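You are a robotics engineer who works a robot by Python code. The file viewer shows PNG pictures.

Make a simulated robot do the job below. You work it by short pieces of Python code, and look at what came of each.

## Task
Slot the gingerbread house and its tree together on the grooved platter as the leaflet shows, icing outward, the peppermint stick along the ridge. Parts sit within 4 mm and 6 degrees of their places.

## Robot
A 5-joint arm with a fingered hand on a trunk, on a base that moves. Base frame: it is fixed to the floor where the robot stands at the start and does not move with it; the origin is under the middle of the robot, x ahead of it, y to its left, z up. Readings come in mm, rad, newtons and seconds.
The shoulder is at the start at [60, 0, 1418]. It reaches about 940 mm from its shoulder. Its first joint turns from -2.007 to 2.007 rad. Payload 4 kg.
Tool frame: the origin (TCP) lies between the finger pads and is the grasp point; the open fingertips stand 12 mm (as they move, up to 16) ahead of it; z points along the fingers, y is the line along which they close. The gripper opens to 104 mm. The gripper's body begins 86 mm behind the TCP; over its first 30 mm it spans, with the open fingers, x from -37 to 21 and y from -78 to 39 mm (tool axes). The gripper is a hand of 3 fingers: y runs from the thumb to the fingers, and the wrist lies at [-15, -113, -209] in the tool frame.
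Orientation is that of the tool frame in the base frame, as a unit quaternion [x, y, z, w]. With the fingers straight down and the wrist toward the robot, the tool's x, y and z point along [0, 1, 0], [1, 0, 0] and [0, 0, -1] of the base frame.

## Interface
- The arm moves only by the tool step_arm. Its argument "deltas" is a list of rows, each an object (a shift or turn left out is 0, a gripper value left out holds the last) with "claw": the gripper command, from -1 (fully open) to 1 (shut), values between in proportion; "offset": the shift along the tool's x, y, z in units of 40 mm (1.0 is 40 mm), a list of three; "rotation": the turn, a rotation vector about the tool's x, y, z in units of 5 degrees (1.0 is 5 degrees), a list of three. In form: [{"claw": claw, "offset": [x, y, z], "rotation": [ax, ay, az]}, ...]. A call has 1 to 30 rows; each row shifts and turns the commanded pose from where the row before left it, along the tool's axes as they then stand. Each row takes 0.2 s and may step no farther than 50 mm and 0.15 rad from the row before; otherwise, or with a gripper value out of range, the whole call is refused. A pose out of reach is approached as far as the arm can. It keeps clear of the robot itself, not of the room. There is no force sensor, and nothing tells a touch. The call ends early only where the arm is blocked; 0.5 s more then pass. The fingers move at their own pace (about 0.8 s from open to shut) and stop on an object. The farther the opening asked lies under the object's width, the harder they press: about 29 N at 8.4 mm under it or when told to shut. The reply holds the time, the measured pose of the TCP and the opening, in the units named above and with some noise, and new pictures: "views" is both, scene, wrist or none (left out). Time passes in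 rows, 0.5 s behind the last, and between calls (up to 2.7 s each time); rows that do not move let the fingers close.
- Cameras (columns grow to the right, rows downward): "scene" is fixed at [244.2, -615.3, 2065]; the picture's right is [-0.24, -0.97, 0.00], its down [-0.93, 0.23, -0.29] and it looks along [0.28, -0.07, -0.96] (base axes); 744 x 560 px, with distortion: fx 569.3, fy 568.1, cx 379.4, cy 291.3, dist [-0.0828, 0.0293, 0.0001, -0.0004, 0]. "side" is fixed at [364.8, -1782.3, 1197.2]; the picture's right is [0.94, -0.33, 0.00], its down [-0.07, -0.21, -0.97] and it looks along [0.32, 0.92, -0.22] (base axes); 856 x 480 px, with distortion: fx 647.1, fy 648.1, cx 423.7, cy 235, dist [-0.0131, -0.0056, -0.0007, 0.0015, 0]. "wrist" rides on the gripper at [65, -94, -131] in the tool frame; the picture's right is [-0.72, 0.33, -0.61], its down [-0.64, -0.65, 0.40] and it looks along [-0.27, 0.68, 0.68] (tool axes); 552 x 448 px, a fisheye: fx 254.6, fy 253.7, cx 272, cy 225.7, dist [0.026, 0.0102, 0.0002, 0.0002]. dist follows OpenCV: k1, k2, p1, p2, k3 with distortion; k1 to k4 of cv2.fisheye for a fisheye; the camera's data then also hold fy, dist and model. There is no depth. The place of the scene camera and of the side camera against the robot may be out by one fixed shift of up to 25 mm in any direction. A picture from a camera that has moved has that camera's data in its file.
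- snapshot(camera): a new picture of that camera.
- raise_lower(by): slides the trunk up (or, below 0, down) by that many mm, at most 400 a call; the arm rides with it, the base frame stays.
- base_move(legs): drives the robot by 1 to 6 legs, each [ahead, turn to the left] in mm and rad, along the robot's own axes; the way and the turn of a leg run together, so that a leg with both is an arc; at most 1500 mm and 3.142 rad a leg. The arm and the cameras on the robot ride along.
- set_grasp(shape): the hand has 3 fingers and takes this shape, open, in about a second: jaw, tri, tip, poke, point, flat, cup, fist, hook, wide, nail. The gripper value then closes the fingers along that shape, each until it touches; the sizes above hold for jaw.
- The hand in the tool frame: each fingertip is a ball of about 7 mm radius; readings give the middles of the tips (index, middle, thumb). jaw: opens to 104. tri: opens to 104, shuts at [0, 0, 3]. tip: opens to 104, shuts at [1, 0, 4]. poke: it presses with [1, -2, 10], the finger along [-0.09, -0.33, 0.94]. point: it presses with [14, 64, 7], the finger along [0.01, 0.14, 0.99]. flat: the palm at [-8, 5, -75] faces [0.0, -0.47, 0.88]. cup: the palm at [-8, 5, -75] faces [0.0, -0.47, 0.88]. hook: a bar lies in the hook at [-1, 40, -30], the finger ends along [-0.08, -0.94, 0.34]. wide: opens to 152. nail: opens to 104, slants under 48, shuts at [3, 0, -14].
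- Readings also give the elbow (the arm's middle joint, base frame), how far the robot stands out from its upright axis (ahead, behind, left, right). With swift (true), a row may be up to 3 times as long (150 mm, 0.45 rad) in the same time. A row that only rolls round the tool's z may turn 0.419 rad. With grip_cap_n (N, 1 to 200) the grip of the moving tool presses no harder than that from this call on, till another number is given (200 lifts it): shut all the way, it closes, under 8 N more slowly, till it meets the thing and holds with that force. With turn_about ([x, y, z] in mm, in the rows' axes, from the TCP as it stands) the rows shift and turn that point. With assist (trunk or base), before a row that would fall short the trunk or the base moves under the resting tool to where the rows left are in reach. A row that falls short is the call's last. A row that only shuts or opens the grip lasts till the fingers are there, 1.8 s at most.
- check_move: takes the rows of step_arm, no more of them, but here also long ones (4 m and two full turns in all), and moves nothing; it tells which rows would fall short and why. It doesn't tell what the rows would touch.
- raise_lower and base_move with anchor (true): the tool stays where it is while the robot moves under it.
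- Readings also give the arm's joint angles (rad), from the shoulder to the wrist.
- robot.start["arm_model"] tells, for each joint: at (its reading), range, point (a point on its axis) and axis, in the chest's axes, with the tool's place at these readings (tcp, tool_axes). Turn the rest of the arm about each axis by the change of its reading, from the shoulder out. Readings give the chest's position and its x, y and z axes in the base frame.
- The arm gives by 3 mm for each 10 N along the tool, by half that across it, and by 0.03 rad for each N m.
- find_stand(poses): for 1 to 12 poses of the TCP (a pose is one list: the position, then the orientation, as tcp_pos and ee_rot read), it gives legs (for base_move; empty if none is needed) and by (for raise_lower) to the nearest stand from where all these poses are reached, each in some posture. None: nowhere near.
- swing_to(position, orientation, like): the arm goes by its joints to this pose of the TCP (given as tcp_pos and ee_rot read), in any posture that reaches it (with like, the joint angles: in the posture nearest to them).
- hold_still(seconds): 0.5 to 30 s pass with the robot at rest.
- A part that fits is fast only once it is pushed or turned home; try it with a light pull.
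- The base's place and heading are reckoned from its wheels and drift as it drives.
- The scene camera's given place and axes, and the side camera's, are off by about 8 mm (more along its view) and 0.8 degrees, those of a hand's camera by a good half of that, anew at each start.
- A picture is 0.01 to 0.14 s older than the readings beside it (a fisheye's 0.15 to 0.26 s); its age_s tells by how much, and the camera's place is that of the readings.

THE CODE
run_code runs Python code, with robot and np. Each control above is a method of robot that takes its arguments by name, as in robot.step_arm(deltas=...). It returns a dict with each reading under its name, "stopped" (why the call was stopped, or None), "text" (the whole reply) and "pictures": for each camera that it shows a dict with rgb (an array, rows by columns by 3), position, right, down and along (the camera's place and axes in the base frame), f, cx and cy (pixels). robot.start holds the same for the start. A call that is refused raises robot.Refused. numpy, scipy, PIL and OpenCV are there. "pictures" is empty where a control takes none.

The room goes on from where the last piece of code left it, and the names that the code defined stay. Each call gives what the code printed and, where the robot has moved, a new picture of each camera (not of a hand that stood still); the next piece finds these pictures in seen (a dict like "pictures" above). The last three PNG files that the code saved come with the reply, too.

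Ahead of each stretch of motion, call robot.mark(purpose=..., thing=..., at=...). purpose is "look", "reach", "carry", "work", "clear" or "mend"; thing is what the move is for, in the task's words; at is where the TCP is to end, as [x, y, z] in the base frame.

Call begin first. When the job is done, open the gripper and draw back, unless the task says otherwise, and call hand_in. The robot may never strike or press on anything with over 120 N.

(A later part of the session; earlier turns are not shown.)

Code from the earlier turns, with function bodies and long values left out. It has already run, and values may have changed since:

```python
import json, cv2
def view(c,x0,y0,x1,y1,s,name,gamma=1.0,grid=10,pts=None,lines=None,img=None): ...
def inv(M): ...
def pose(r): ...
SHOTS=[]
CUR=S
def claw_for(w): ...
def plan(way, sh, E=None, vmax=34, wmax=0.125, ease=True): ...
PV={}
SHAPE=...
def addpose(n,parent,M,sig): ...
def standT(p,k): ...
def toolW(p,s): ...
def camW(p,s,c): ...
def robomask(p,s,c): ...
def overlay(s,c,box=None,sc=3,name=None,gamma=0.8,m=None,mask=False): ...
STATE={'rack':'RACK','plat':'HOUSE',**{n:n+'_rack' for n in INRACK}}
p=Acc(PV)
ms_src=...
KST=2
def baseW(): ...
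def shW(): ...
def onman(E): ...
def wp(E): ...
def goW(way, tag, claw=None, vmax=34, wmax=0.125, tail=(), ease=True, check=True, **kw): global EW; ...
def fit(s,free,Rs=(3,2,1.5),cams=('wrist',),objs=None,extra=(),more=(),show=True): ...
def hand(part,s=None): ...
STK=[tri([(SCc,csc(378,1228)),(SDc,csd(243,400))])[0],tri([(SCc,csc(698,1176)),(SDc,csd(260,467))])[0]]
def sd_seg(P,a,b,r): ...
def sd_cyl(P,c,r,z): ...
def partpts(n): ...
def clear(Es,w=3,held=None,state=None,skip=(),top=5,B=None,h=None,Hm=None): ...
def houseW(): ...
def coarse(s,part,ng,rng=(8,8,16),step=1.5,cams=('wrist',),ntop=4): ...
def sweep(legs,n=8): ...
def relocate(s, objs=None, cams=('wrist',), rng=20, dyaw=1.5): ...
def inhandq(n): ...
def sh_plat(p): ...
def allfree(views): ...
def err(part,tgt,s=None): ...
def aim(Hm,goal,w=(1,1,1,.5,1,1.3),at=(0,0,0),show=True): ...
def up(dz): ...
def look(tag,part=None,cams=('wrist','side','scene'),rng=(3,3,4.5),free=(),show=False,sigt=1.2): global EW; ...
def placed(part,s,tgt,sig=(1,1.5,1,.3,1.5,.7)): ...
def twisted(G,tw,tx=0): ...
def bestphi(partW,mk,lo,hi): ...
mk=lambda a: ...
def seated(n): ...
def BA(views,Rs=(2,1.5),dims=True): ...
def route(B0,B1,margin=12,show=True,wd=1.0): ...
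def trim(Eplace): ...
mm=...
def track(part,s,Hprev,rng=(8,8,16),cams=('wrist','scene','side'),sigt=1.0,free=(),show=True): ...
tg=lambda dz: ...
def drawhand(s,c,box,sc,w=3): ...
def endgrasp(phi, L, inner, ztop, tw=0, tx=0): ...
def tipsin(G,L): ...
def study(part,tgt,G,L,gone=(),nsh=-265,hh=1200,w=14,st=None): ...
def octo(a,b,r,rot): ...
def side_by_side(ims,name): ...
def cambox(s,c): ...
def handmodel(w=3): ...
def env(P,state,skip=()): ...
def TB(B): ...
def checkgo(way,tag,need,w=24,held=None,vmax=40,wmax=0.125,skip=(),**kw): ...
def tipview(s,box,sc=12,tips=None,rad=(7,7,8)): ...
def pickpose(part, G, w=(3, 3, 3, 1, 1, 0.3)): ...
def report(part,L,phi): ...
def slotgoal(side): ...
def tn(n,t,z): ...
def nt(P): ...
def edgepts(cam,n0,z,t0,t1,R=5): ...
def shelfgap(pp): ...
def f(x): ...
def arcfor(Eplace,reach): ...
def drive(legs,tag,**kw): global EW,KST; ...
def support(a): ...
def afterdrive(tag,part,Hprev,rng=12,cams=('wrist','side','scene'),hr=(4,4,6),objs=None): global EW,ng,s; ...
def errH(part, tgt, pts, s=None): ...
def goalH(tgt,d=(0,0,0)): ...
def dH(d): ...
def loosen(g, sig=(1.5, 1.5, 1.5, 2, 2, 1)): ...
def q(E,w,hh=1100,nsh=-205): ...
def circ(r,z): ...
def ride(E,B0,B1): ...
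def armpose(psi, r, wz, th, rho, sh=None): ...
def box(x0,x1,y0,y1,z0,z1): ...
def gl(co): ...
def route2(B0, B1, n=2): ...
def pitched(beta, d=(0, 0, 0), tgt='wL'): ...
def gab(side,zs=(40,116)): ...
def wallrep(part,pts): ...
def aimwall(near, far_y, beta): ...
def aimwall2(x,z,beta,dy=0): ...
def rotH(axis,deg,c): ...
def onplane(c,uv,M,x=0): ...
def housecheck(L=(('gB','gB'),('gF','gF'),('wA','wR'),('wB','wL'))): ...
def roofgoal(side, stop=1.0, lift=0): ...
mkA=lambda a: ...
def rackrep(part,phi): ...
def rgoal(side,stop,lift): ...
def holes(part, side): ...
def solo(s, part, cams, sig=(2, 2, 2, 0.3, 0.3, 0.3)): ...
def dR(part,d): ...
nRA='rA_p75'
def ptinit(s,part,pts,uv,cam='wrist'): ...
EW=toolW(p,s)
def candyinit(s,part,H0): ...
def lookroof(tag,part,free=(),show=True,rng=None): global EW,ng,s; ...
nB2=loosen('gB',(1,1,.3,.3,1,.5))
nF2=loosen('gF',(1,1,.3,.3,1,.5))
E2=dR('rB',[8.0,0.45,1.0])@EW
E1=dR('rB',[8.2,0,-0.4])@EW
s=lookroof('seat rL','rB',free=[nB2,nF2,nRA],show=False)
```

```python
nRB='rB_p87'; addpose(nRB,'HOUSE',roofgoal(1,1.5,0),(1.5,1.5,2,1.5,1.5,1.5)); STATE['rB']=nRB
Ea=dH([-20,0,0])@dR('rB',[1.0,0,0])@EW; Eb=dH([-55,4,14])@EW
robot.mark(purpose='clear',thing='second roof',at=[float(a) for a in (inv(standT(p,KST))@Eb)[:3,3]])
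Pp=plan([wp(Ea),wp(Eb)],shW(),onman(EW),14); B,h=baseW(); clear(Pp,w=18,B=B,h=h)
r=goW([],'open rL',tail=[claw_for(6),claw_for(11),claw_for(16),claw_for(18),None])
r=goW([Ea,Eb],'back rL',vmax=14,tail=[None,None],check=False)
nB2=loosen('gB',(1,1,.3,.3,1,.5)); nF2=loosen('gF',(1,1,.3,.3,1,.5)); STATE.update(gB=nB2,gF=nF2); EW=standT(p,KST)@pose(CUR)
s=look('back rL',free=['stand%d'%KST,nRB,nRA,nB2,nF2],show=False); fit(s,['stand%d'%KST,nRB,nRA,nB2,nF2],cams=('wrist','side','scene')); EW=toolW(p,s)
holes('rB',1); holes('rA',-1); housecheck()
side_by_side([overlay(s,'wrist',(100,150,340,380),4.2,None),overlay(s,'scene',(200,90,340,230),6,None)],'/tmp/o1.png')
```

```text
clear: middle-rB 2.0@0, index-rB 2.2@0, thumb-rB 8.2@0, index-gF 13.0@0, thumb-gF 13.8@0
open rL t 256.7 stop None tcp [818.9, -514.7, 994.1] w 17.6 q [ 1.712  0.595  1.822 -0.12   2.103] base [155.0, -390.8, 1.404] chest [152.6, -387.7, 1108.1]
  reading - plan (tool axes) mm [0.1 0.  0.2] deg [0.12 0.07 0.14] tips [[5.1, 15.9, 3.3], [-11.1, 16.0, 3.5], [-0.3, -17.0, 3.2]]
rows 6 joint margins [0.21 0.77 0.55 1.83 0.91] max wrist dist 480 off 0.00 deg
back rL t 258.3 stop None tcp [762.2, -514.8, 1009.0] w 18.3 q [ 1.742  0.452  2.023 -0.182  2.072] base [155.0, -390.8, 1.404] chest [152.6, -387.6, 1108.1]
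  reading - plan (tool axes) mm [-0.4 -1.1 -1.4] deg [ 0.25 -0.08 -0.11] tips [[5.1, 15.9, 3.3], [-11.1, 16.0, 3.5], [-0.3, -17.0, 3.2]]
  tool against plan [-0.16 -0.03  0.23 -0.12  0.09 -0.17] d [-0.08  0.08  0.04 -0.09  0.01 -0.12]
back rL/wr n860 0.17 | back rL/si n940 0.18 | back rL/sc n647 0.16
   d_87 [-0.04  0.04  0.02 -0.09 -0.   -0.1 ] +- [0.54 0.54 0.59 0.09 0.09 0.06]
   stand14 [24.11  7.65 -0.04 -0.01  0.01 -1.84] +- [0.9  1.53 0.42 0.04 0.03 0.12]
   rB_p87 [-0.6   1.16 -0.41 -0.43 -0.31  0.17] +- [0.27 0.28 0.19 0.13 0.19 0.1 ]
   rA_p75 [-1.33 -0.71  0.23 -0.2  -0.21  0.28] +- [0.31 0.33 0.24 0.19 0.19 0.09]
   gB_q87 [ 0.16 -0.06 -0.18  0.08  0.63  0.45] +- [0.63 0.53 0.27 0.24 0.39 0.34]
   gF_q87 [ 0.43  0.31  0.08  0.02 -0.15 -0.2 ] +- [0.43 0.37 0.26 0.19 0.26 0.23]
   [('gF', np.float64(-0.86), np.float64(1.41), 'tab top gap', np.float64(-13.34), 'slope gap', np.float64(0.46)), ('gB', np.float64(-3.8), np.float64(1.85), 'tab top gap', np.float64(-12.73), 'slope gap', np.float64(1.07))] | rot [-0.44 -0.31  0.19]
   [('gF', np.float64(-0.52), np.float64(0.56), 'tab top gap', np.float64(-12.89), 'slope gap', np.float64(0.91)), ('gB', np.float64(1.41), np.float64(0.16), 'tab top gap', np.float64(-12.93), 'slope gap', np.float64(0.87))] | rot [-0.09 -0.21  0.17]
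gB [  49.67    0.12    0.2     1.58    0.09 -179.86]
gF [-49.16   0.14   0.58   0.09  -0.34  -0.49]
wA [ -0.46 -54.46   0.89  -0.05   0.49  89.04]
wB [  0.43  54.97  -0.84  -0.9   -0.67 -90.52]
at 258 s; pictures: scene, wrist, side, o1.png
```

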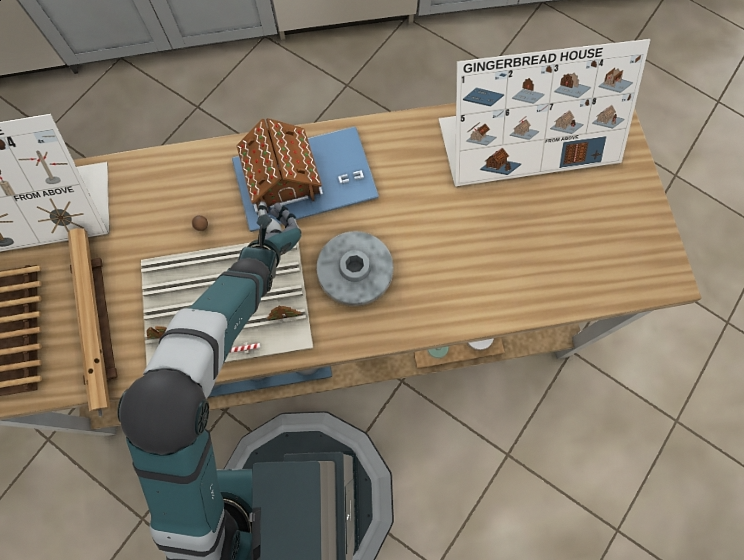

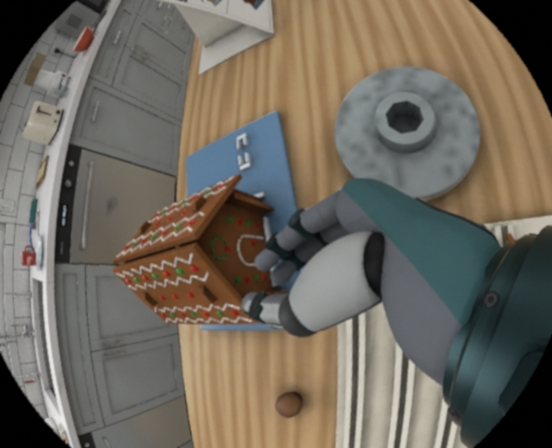

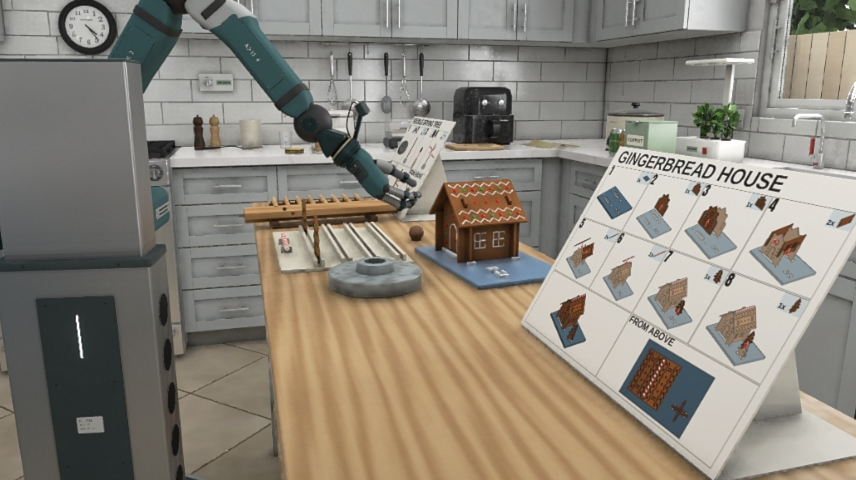

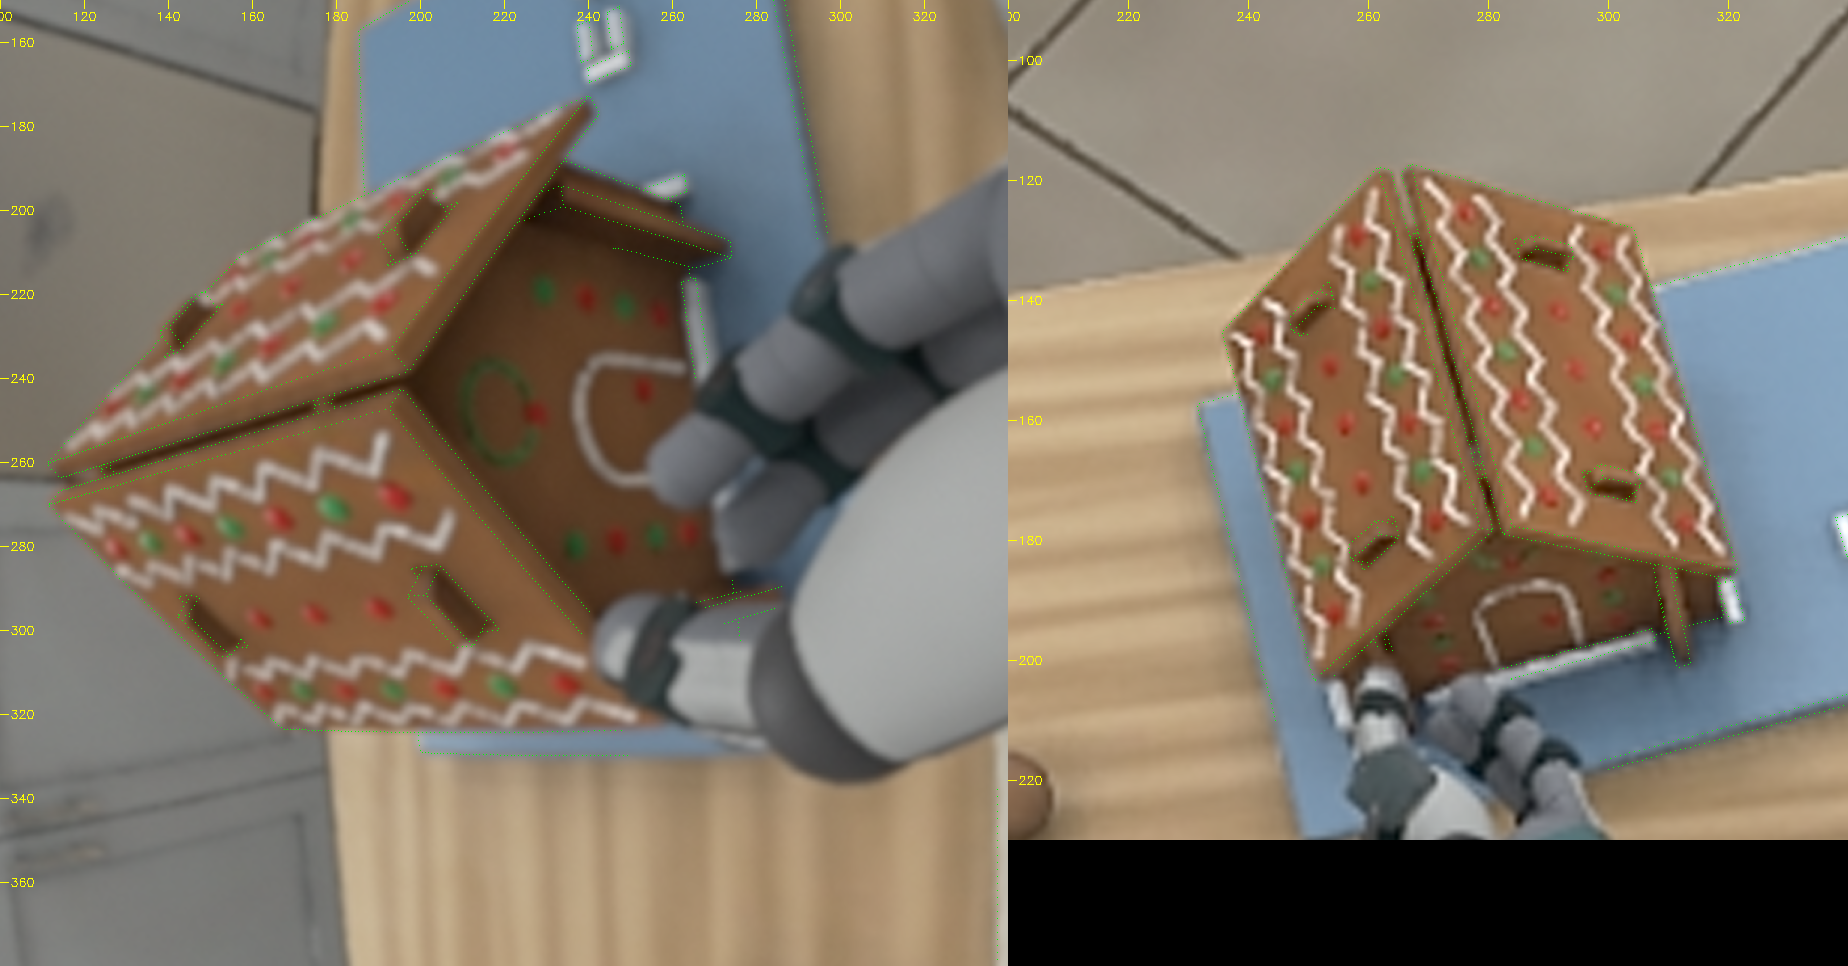

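```python
import inspect
from PIL import Image
for c in ['scene','side','wrist']:
    r_=robot.snapshot(camera=c); im=r_['pictures'][c]['rgb']
    Image.fromarray(im).resize((im.shape[1]*2,im.shape[0]*2),Image.LANCZOS).save('cur_%s.png'%c)
import os; print(os.getcwd()); print(r_['text'][:1500])
```

```text
/workdir/runs/start0
taken
at 258 s; pictures: cur_scene.png, cur_side.png, cur_wrist.png
```

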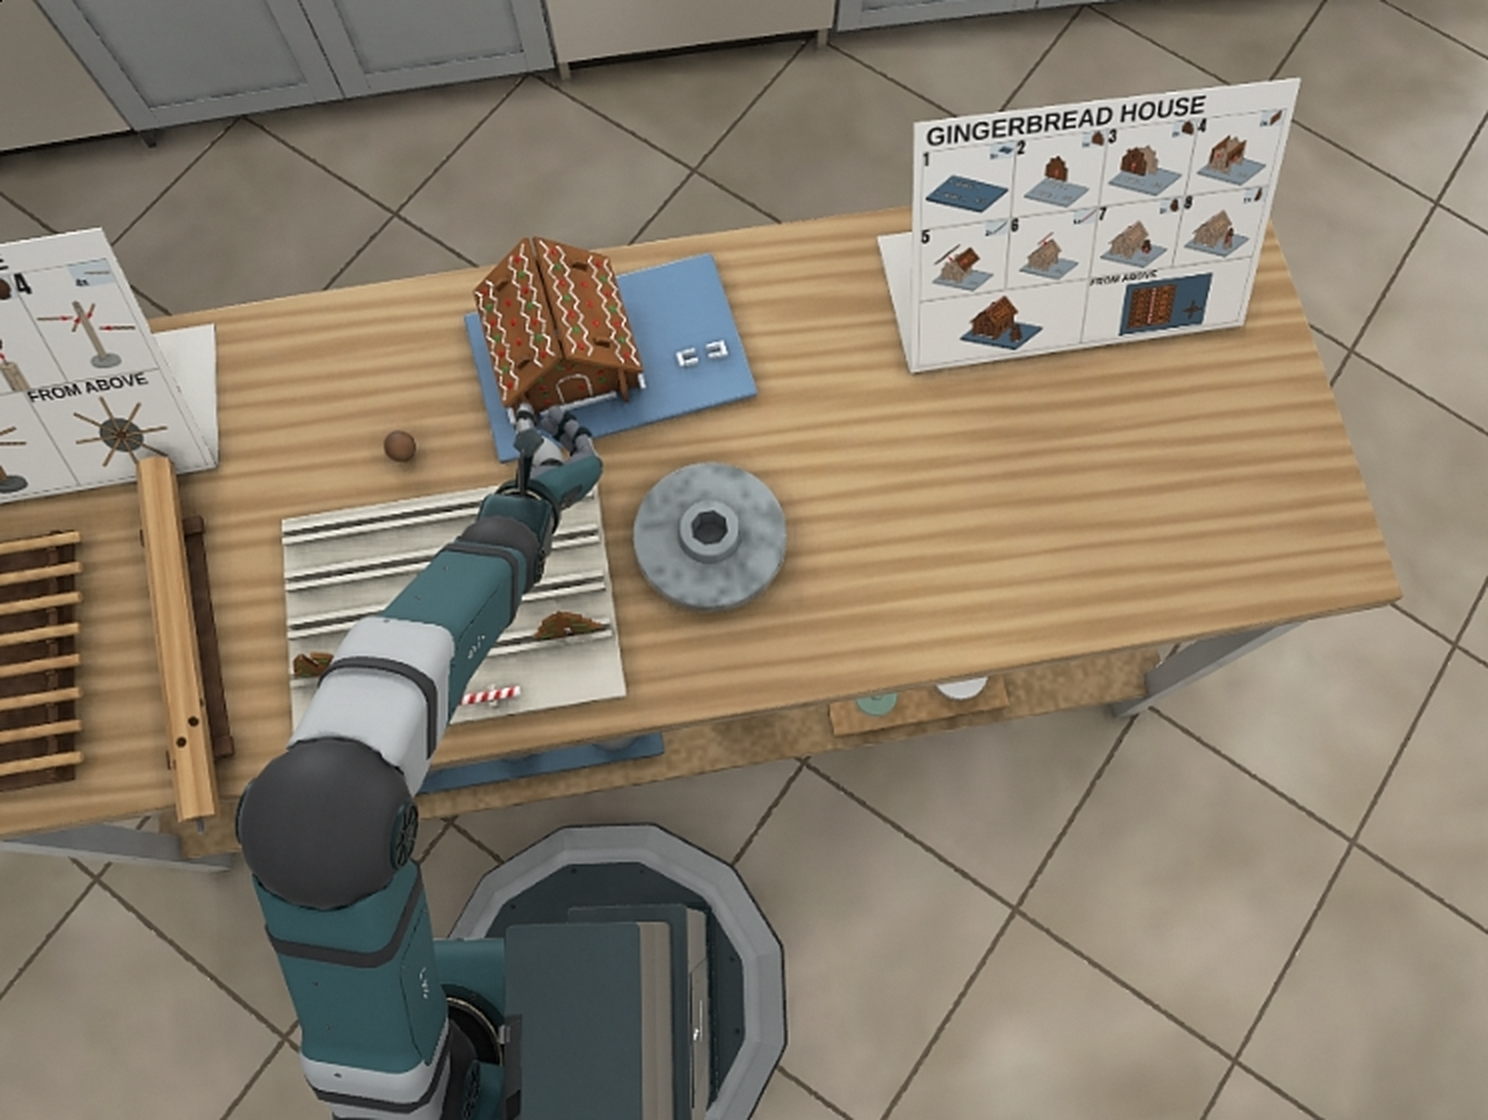

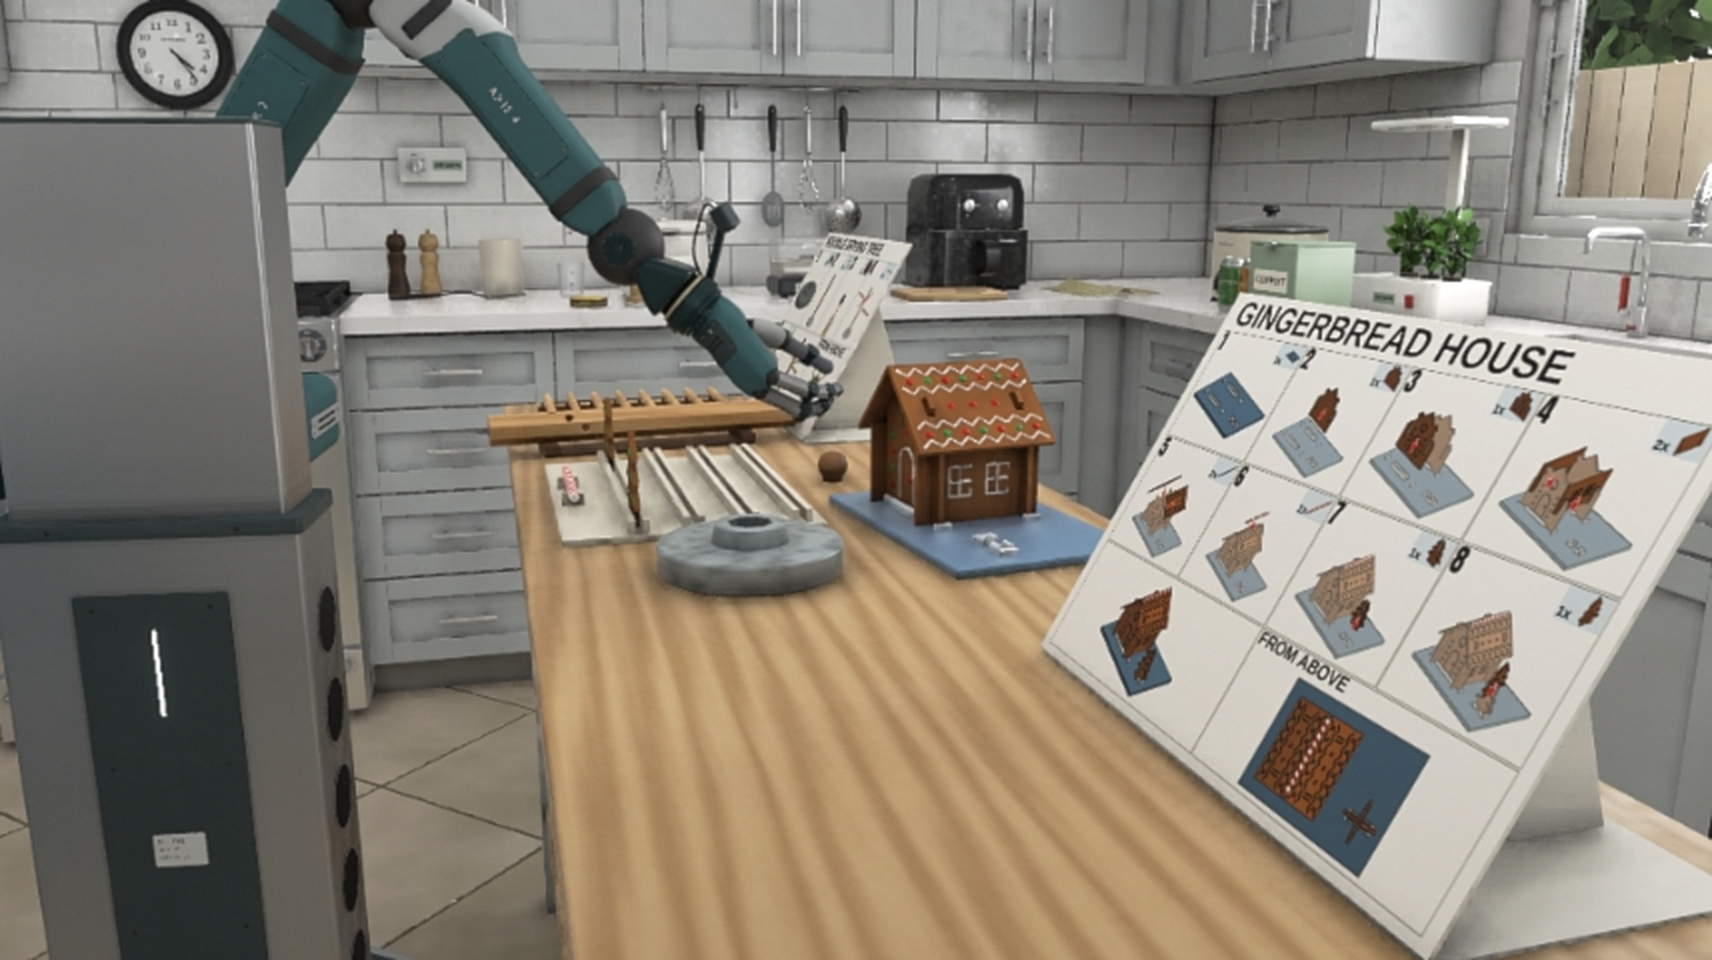

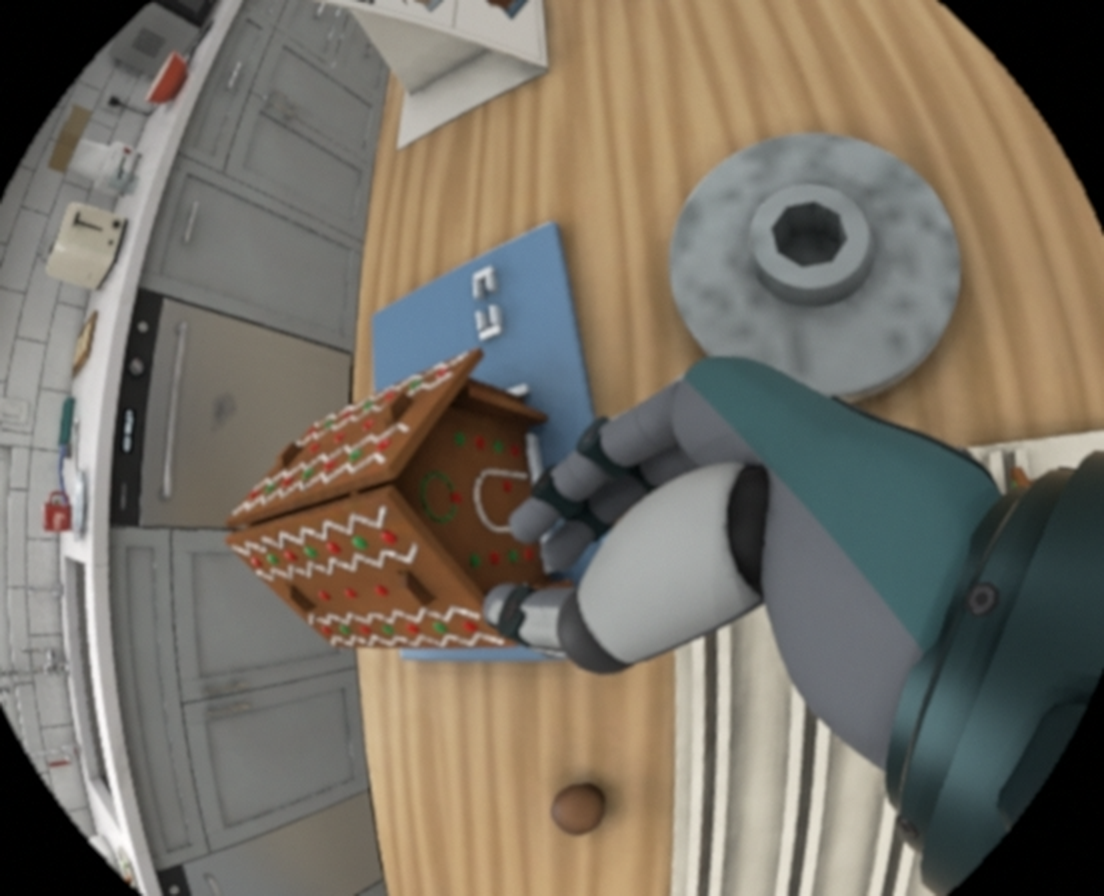

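```python
import glob
print([f for f in os.listdir('.') if not f.endswith('.png')][:50])
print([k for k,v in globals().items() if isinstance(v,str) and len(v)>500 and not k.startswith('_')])
print([(i,a['tag']) for i,a in enumerate(SHOTS)])
print(SHAPE.keys())
for n in ['tA','tB','rack','plat']:
    print(n); 
    for pr in SHAPE[n](p): print('   ',[np.round(a,1).tolist() if isinstance(a,np.ndarray) else a for a in (pr if isinstance(pr,(list,tuple)) else pr.values())])
```

```text
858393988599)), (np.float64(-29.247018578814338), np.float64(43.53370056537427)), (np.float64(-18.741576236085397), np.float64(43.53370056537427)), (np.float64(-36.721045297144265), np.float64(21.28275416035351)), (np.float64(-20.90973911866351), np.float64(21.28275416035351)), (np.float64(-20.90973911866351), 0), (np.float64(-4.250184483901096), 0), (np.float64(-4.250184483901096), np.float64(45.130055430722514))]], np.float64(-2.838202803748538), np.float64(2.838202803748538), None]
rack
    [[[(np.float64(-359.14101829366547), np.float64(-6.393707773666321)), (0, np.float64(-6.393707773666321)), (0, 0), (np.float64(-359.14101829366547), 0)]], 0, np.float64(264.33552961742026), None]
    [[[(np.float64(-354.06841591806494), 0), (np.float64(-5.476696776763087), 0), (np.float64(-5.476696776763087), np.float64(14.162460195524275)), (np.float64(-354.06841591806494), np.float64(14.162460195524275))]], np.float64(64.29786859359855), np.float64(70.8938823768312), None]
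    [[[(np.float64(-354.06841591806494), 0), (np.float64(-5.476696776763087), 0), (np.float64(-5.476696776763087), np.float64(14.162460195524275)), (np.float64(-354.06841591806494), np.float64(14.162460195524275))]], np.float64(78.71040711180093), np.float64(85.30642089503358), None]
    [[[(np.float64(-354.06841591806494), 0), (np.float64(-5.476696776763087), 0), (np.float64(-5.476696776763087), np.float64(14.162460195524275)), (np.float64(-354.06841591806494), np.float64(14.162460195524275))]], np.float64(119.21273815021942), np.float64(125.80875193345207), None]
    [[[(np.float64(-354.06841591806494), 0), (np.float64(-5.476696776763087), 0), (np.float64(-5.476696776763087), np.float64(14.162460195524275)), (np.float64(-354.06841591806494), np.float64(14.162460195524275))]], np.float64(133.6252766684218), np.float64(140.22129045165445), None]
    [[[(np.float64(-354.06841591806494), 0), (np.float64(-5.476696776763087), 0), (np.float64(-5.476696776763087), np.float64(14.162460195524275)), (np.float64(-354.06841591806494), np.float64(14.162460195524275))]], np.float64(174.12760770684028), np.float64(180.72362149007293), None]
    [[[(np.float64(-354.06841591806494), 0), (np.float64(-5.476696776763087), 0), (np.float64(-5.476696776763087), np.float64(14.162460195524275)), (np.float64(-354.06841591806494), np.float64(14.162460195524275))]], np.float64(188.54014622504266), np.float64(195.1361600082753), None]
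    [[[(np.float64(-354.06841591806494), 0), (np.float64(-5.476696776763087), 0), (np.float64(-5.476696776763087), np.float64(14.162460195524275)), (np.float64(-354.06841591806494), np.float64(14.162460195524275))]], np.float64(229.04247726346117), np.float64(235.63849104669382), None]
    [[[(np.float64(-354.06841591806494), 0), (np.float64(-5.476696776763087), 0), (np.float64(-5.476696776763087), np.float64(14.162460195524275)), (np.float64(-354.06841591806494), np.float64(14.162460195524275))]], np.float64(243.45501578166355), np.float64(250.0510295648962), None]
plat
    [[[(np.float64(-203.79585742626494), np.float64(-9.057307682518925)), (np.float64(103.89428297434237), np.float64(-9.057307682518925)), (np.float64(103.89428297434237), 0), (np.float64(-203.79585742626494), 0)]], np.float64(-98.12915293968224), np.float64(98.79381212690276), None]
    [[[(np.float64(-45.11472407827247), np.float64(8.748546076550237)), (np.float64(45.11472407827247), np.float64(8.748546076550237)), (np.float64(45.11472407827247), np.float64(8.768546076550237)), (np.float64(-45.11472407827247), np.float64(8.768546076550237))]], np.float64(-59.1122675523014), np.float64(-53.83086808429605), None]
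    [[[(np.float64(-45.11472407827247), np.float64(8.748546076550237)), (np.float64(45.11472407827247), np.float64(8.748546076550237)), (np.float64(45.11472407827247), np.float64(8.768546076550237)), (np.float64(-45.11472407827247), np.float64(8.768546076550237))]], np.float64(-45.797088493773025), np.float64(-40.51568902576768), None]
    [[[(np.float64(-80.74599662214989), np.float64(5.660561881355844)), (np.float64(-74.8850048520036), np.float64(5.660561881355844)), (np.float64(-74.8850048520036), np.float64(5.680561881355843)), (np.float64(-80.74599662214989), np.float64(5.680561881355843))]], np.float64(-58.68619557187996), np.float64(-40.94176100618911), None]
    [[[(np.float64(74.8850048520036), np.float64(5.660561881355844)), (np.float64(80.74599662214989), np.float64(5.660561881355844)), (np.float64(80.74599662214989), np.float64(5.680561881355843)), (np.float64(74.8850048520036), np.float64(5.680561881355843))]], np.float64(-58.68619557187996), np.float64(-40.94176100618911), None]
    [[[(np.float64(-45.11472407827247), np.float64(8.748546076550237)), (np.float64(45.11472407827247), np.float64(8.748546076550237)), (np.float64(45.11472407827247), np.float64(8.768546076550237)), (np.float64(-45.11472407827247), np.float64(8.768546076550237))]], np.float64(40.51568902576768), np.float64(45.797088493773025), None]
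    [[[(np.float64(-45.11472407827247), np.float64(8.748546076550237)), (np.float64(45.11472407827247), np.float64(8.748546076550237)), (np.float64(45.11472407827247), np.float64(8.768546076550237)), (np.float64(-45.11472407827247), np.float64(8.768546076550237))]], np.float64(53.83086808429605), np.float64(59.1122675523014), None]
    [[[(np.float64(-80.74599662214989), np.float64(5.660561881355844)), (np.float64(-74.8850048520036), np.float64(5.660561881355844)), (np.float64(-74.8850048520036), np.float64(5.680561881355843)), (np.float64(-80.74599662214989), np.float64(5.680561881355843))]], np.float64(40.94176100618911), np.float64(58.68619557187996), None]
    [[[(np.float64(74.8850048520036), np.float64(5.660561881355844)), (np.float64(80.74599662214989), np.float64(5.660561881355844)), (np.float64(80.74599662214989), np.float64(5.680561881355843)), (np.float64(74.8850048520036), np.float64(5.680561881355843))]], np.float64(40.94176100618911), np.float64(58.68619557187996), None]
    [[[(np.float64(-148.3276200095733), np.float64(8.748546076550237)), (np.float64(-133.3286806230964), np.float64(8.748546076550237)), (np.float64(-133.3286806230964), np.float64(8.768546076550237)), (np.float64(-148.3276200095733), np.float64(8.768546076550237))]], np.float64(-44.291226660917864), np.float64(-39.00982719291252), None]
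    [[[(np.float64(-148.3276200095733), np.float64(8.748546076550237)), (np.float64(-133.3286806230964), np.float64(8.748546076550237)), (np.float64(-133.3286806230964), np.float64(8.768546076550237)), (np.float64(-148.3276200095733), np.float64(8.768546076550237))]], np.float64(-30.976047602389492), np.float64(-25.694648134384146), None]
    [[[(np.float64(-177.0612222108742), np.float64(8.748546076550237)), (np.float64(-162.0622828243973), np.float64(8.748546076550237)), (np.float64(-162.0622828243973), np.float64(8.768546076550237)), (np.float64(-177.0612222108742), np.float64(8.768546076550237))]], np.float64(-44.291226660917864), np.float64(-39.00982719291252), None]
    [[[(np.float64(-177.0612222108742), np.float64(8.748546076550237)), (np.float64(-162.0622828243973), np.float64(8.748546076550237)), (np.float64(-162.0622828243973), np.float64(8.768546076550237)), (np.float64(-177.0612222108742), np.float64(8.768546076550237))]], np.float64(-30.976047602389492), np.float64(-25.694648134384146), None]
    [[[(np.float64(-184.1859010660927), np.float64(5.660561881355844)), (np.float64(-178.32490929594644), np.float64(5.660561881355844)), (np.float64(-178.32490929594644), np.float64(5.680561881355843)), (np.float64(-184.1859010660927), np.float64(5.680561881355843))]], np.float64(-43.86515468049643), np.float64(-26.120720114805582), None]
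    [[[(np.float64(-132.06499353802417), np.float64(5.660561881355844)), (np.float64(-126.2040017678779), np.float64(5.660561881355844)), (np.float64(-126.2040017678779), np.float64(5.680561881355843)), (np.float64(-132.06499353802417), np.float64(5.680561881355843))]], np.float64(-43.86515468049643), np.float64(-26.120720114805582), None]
at 258 s; pictures: none, as the robot has not moved
```

```python
print([f for f in os.listdir('.') if not f.endswith('.png')][:50])
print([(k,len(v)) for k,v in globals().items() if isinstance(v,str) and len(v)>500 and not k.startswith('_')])
print([(i,a['tag']) for i,a in enumerate(SHOTS)])
def fl(x):
    if isinstance(x,(list,tuple)): return [fl(a) for a in x]
    if isinstance(x,np.ndarray): return x.round(1).tolist()
    return None if x is None else round(float(x),1)
for n in ['tA','tB']:
    print(n,fl(SHAPE[n](p)))
print(PV.keys().__len__(), {k:np.round(v,2).tolist() for k,v in PV.items() if not k.startswith(('d_','stand')) and not any(t in k for t in('_h','_p','_q'))})
```

```text
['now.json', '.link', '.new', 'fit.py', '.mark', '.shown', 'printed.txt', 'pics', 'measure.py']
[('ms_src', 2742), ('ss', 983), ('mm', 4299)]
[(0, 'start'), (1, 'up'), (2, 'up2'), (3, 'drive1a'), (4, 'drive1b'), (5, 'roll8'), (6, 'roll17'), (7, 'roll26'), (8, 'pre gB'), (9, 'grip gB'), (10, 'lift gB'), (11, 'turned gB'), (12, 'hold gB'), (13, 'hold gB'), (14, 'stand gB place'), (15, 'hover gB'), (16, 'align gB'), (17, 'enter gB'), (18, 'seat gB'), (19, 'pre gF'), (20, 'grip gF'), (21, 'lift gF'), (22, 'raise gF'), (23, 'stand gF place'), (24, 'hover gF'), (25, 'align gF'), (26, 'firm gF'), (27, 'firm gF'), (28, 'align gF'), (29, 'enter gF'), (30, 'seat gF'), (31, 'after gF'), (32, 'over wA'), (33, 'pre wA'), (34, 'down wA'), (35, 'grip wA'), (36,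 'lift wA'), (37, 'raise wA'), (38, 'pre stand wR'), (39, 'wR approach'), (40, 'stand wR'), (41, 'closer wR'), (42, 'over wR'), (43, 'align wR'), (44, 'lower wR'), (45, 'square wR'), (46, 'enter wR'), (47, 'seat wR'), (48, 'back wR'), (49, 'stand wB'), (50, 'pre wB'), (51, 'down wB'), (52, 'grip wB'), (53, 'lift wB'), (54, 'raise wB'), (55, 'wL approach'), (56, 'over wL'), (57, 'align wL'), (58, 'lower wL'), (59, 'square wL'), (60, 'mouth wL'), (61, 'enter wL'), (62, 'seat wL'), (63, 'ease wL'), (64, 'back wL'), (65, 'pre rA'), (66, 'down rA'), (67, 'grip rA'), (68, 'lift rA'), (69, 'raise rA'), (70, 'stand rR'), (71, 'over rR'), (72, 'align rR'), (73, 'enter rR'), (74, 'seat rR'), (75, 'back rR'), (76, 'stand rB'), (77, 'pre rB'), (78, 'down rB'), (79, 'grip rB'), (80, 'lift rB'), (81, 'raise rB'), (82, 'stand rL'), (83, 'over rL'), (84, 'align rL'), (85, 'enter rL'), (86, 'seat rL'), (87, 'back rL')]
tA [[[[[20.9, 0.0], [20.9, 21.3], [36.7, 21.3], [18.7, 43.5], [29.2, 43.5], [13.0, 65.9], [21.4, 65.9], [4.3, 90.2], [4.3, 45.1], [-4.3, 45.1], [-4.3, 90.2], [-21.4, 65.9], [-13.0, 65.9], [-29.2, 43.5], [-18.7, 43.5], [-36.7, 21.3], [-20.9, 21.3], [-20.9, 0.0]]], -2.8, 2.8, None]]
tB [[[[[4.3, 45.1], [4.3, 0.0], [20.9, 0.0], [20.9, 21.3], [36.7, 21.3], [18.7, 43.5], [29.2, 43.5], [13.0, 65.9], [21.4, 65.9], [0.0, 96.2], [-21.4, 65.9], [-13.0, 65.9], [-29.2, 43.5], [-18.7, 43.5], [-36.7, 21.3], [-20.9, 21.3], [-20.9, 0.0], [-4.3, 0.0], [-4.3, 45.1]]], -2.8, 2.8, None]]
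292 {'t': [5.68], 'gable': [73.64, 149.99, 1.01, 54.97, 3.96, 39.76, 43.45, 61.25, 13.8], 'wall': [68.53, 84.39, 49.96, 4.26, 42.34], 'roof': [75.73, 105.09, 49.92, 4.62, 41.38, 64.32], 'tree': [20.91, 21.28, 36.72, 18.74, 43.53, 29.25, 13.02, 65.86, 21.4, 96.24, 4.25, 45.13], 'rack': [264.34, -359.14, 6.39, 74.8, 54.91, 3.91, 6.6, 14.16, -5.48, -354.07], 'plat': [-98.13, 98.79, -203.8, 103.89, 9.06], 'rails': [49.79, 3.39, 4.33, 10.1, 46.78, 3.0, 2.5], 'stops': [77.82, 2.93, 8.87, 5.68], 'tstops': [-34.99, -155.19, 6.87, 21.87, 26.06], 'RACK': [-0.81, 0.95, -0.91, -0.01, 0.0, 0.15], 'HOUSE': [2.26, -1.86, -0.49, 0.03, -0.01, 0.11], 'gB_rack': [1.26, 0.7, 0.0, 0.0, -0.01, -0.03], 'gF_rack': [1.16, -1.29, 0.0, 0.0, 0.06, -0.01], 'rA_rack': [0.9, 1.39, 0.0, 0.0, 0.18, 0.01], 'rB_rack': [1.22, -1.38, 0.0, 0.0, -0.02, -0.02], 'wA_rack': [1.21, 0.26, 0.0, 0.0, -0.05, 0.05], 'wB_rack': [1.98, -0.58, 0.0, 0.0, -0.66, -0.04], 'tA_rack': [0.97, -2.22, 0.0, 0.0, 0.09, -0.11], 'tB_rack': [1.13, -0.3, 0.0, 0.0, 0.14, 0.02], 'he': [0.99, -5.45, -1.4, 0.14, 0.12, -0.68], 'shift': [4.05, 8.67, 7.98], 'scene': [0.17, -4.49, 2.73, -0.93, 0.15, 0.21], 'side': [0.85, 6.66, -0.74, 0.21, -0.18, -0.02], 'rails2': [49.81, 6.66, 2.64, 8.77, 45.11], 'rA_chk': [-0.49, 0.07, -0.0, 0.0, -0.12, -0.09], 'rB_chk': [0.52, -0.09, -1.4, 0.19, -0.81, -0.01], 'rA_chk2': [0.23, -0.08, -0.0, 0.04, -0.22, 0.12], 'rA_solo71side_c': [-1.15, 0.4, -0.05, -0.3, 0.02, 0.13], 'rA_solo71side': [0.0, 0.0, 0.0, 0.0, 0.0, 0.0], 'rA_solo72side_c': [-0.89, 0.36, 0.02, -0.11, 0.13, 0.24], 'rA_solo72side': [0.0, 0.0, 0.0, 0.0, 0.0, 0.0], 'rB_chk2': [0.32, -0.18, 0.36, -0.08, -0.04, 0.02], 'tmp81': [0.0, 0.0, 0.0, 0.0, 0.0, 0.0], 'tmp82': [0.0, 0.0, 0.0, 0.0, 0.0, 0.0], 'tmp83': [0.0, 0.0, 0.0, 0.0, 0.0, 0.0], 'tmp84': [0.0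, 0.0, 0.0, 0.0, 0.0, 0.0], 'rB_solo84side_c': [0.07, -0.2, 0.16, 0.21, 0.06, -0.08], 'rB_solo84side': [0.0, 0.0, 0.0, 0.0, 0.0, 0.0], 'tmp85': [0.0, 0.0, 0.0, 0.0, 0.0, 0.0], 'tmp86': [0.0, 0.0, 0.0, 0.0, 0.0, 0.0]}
at 258 s; pictures: none, as the robot has not moved
```

```python
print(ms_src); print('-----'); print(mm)
for i in (0,8,19,33,49,50,76,77):
    a=SHOTS[i]
    if 'state' not in a: continue
    c=camW(p,a,'wrist'); u=c.proj(np.array(STK)); print(i,a['tag'],u.round(0).tolist(),np.linalg.norm(c.pos-np.mean(STK,0)).round(0))
```

```text
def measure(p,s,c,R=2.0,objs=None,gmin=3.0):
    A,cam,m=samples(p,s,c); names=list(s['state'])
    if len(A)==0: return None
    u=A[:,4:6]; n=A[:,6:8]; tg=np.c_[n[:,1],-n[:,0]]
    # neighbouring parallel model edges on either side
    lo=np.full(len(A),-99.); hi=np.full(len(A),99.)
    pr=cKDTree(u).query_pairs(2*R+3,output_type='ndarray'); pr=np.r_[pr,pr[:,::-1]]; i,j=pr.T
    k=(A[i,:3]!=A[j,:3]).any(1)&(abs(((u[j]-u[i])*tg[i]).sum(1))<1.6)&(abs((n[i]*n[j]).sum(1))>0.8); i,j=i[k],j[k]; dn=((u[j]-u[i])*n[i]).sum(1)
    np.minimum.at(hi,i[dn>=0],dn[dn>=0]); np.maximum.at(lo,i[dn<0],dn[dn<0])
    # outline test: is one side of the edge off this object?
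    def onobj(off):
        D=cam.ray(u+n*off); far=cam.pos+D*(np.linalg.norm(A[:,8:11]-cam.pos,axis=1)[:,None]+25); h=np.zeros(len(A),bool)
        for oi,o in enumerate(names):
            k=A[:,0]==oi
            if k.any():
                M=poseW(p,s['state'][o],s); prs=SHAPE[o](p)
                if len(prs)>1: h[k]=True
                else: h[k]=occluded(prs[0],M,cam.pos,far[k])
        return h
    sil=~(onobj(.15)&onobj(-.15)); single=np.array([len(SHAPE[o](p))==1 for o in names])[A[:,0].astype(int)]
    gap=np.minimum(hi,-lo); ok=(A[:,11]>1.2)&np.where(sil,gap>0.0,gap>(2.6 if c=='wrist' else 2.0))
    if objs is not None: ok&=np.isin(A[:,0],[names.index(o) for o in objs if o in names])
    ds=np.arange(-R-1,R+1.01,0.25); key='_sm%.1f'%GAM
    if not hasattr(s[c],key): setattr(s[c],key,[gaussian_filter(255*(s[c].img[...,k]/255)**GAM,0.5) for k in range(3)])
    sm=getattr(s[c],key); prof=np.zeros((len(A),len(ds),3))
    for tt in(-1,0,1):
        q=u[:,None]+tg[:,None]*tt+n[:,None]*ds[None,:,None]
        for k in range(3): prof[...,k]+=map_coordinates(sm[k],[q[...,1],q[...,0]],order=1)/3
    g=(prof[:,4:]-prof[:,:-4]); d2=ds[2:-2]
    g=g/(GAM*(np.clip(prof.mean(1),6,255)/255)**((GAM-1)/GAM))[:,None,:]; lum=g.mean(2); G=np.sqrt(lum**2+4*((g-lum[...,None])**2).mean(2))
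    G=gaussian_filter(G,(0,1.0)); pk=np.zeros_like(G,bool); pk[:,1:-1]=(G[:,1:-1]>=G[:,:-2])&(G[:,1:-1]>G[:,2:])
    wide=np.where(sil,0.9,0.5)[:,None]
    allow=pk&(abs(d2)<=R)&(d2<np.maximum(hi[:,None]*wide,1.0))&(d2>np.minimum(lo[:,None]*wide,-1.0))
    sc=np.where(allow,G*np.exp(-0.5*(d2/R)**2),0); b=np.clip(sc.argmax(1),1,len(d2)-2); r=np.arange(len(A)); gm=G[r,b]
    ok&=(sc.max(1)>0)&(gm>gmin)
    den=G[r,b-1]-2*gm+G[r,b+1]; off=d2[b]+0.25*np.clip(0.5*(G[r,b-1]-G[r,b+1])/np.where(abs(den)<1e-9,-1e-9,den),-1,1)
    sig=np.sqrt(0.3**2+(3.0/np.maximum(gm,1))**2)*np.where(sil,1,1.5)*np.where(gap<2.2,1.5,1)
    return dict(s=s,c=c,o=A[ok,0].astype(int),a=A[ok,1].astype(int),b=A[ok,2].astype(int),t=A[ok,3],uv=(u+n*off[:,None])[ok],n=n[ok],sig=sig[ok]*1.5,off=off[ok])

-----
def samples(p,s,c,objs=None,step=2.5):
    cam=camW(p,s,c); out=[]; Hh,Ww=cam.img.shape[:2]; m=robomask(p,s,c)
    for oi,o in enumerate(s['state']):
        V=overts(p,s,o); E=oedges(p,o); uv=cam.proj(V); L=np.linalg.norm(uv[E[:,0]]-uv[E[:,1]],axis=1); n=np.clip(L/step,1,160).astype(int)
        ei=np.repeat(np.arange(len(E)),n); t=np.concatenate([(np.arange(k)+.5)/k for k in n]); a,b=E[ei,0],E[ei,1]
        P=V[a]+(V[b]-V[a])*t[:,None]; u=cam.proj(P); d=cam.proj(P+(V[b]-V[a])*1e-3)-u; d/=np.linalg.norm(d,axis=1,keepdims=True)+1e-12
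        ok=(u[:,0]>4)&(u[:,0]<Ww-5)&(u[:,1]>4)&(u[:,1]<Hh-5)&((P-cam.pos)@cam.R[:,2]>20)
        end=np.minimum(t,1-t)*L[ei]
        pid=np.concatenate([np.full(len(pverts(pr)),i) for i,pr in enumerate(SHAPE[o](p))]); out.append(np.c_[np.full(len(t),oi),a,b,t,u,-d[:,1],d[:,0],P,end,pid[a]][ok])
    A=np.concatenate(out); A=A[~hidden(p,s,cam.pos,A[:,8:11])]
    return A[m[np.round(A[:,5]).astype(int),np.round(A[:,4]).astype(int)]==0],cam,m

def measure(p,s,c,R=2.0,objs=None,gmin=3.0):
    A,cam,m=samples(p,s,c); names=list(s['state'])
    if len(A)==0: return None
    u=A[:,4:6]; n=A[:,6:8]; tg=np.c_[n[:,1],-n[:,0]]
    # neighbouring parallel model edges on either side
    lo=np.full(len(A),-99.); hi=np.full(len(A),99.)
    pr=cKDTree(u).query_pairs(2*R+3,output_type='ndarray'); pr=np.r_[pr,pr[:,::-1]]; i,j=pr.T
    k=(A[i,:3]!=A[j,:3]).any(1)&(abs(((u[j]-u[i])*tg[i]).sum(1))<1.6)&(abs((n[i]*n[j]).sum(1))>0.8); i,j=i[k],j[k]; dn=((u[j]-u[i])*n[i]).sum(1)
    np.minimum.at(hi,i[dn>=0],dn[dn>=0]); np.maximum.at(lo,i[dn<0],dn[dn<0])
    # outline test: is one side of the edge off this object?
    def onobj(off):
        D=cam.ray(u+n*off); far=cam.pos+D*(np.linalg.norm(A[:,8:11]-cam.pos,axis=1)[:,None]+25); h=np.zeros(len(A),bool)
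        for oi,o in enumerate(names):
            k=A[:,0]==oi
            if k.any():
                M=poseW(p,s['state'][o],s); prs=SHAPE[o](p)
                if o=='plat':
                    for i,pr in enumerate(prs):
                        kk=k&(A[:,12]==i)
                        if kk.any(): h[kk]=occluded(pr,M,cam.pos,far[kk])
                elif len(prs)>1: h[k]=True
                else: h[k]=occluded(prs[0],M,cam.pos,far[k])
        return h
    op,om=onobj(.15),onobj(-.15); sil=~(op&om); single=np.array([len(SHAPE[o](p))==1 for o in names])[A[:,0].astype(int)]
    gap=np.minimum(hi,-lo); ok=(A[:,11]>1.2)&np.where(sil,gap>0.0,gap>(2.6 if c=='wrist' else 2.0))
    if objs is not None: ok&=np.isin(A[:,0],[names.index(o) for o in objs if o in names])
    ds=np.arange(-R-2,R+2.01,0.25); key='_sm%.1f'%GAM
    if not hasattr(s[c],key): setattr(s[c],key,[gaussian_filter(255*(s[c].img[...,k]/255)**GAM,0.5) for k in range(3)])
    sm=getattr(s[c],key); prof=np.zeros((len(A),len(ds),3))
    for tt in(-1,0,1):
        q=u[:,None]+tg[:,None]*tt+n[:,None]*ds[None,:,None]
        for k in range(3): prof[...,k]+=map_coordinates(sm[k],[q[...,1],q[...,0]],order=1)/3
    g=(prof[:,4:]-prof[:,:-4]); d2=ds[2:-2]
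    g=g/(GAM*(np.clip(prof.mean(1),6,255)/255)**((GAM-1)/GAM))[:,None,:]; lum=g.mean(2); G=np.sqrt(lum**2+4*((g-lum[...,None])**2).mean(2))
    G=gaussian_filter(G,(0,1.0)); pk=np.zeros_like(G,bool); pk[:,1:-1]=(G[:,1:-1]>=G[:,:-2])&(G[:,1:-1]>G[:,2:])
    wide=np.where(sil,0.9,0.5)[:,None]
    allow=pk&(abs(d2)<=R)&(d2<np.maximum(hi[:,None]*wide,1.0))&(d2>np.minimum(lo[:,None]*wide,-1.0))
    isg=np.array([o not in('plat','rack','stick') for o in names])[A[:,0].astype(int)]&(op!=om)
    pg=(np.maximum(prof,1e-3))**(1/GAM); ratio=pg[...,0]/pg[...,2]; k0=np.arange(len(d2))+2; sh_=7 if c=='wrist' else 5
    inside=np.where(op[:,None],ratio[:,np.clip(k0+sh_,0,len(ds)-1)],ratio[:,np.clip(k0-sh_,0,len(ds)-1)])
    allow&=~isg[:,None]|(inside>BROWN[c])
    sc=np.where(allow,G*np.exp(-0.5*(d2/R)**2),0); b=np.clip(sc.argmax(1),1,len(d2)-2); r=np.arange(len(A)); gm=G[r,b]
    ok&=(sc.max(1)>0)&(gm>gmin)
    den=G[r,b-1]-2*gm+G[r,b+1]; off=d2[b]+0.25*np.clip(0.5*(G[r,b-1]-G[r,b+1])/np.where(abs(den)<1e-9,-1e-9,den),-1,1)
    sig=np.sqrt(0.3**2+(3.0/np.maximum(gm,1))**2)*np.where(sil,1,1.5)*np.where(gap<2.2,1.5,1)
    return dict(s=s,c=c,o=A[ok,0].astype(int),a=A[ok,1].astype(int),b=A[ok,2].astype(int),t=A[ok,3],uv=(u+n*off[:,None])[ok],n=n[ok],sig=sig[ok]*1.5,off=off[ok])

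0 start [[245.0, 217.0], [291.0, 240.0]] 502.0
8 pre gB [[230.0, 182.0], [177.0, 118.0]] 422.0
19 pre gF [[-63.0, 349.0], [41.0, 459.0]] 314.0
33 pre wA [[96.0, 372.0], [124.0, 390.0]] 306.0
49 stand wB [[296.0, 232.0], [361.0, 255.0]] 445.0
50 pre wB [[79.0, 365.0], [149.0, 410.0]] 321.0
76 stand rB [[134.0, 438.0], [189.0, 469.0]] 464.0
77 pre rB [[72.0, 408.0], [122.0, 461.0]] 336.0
at 258 s; pictures: none, as the robot has not moved
```

```python
def stickcrop(i,cam,sc=5,m=22,ends=None):
    a=SHOTS[i]; c=camW(p,a,cam); ends=np.array(STK if ends is None else ends); u=c.proj(ends); x0,y0=np.floor(u.min(0)-m); x1,y1=np.ceil(u.max(0)+m)
    o=view(c,x0,y0,x1,y1,sc,None,pts=ends); cv2.putText(o,'%d %s'%(i,cam),(30,45),0,0.7,(0,255,255),2); return o
def tile(ims,name,W=1900):
    rows=[[]]; w=0
    for o in ims:
        if w+o.shape[1]>W and rows[-1]: rows.append([]); w=0
        rows[-1].append(o); w+=o.shape[1]+4
    H=sum(max(o.shape[0] for o in r)+4 for r in rows); out=np.zeros((H,W,3),np.uint8); y=0
    for r in rows:
        x=0
        for o in r: out[y:y+o.shape[0],x:x+min(o.shape[1],W)]=o[:,:W]; x+=o.shape[1]+4
        y+=max(o.shape[0] for o in r)+4
    Image.fromarray(out).save(name)
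vis=[]
for i,a in enumerate(SHOTS):
    if 'state' not in a: continue
    c=camW(p,a,'wrist'); u=c.proj(np.linspace(*STK,9)); m=robomask(p,a,'wrist')
    ok=(u[:,0]>4)&(u[:,0]<547)&(u[:,1]>4)&(u[:,1]<443)
    if ok.all() and (m[u[:,1].astype(int),u[:,0].astype(int)]==0).mean()>0.7: vis.append((i,a['tag'],int(np.linalg.norm(u[0]-u[-1])),int(np.linalg.norm(c.pos-np.mean(STK,0)))))
print(vis)
tile([stickcrop(0,'scene',7),stickcrop(0,'side',9),stickcrop(8,'wrist',6),stickcrop(50,'wrist',6),stickcrop(49,'wrist',6)],'a.png')
```

```text
[(4, 'drive1b', 85, 402), (7, 'roll26', 82, 421), (8, 'pre gB', 82, 422), (9, 'grip gB', 89, 389), (10, 'lift gB', 83, 419), (32, 'over wA', 61, 349), (33, 'pre wA', 33, 306), (34, 'down wA', 24, 302), (35, 'grip wA', 23, 302), (36, 'lift wA', 36, 310), (37, 'raise wA', 60, 340), (38, 'pre stand wR', 17, 638), (50, 'pre wB', 83, 321), (51, 'down wB', 90, 295), (52, 'grip wB', 91, 294), (53, 'lift wB', 91, 316), (69, 'raise rA', 97, 365), (70, 'stand rR', 69, 457)]
at 258 s; pictures: a.png
```

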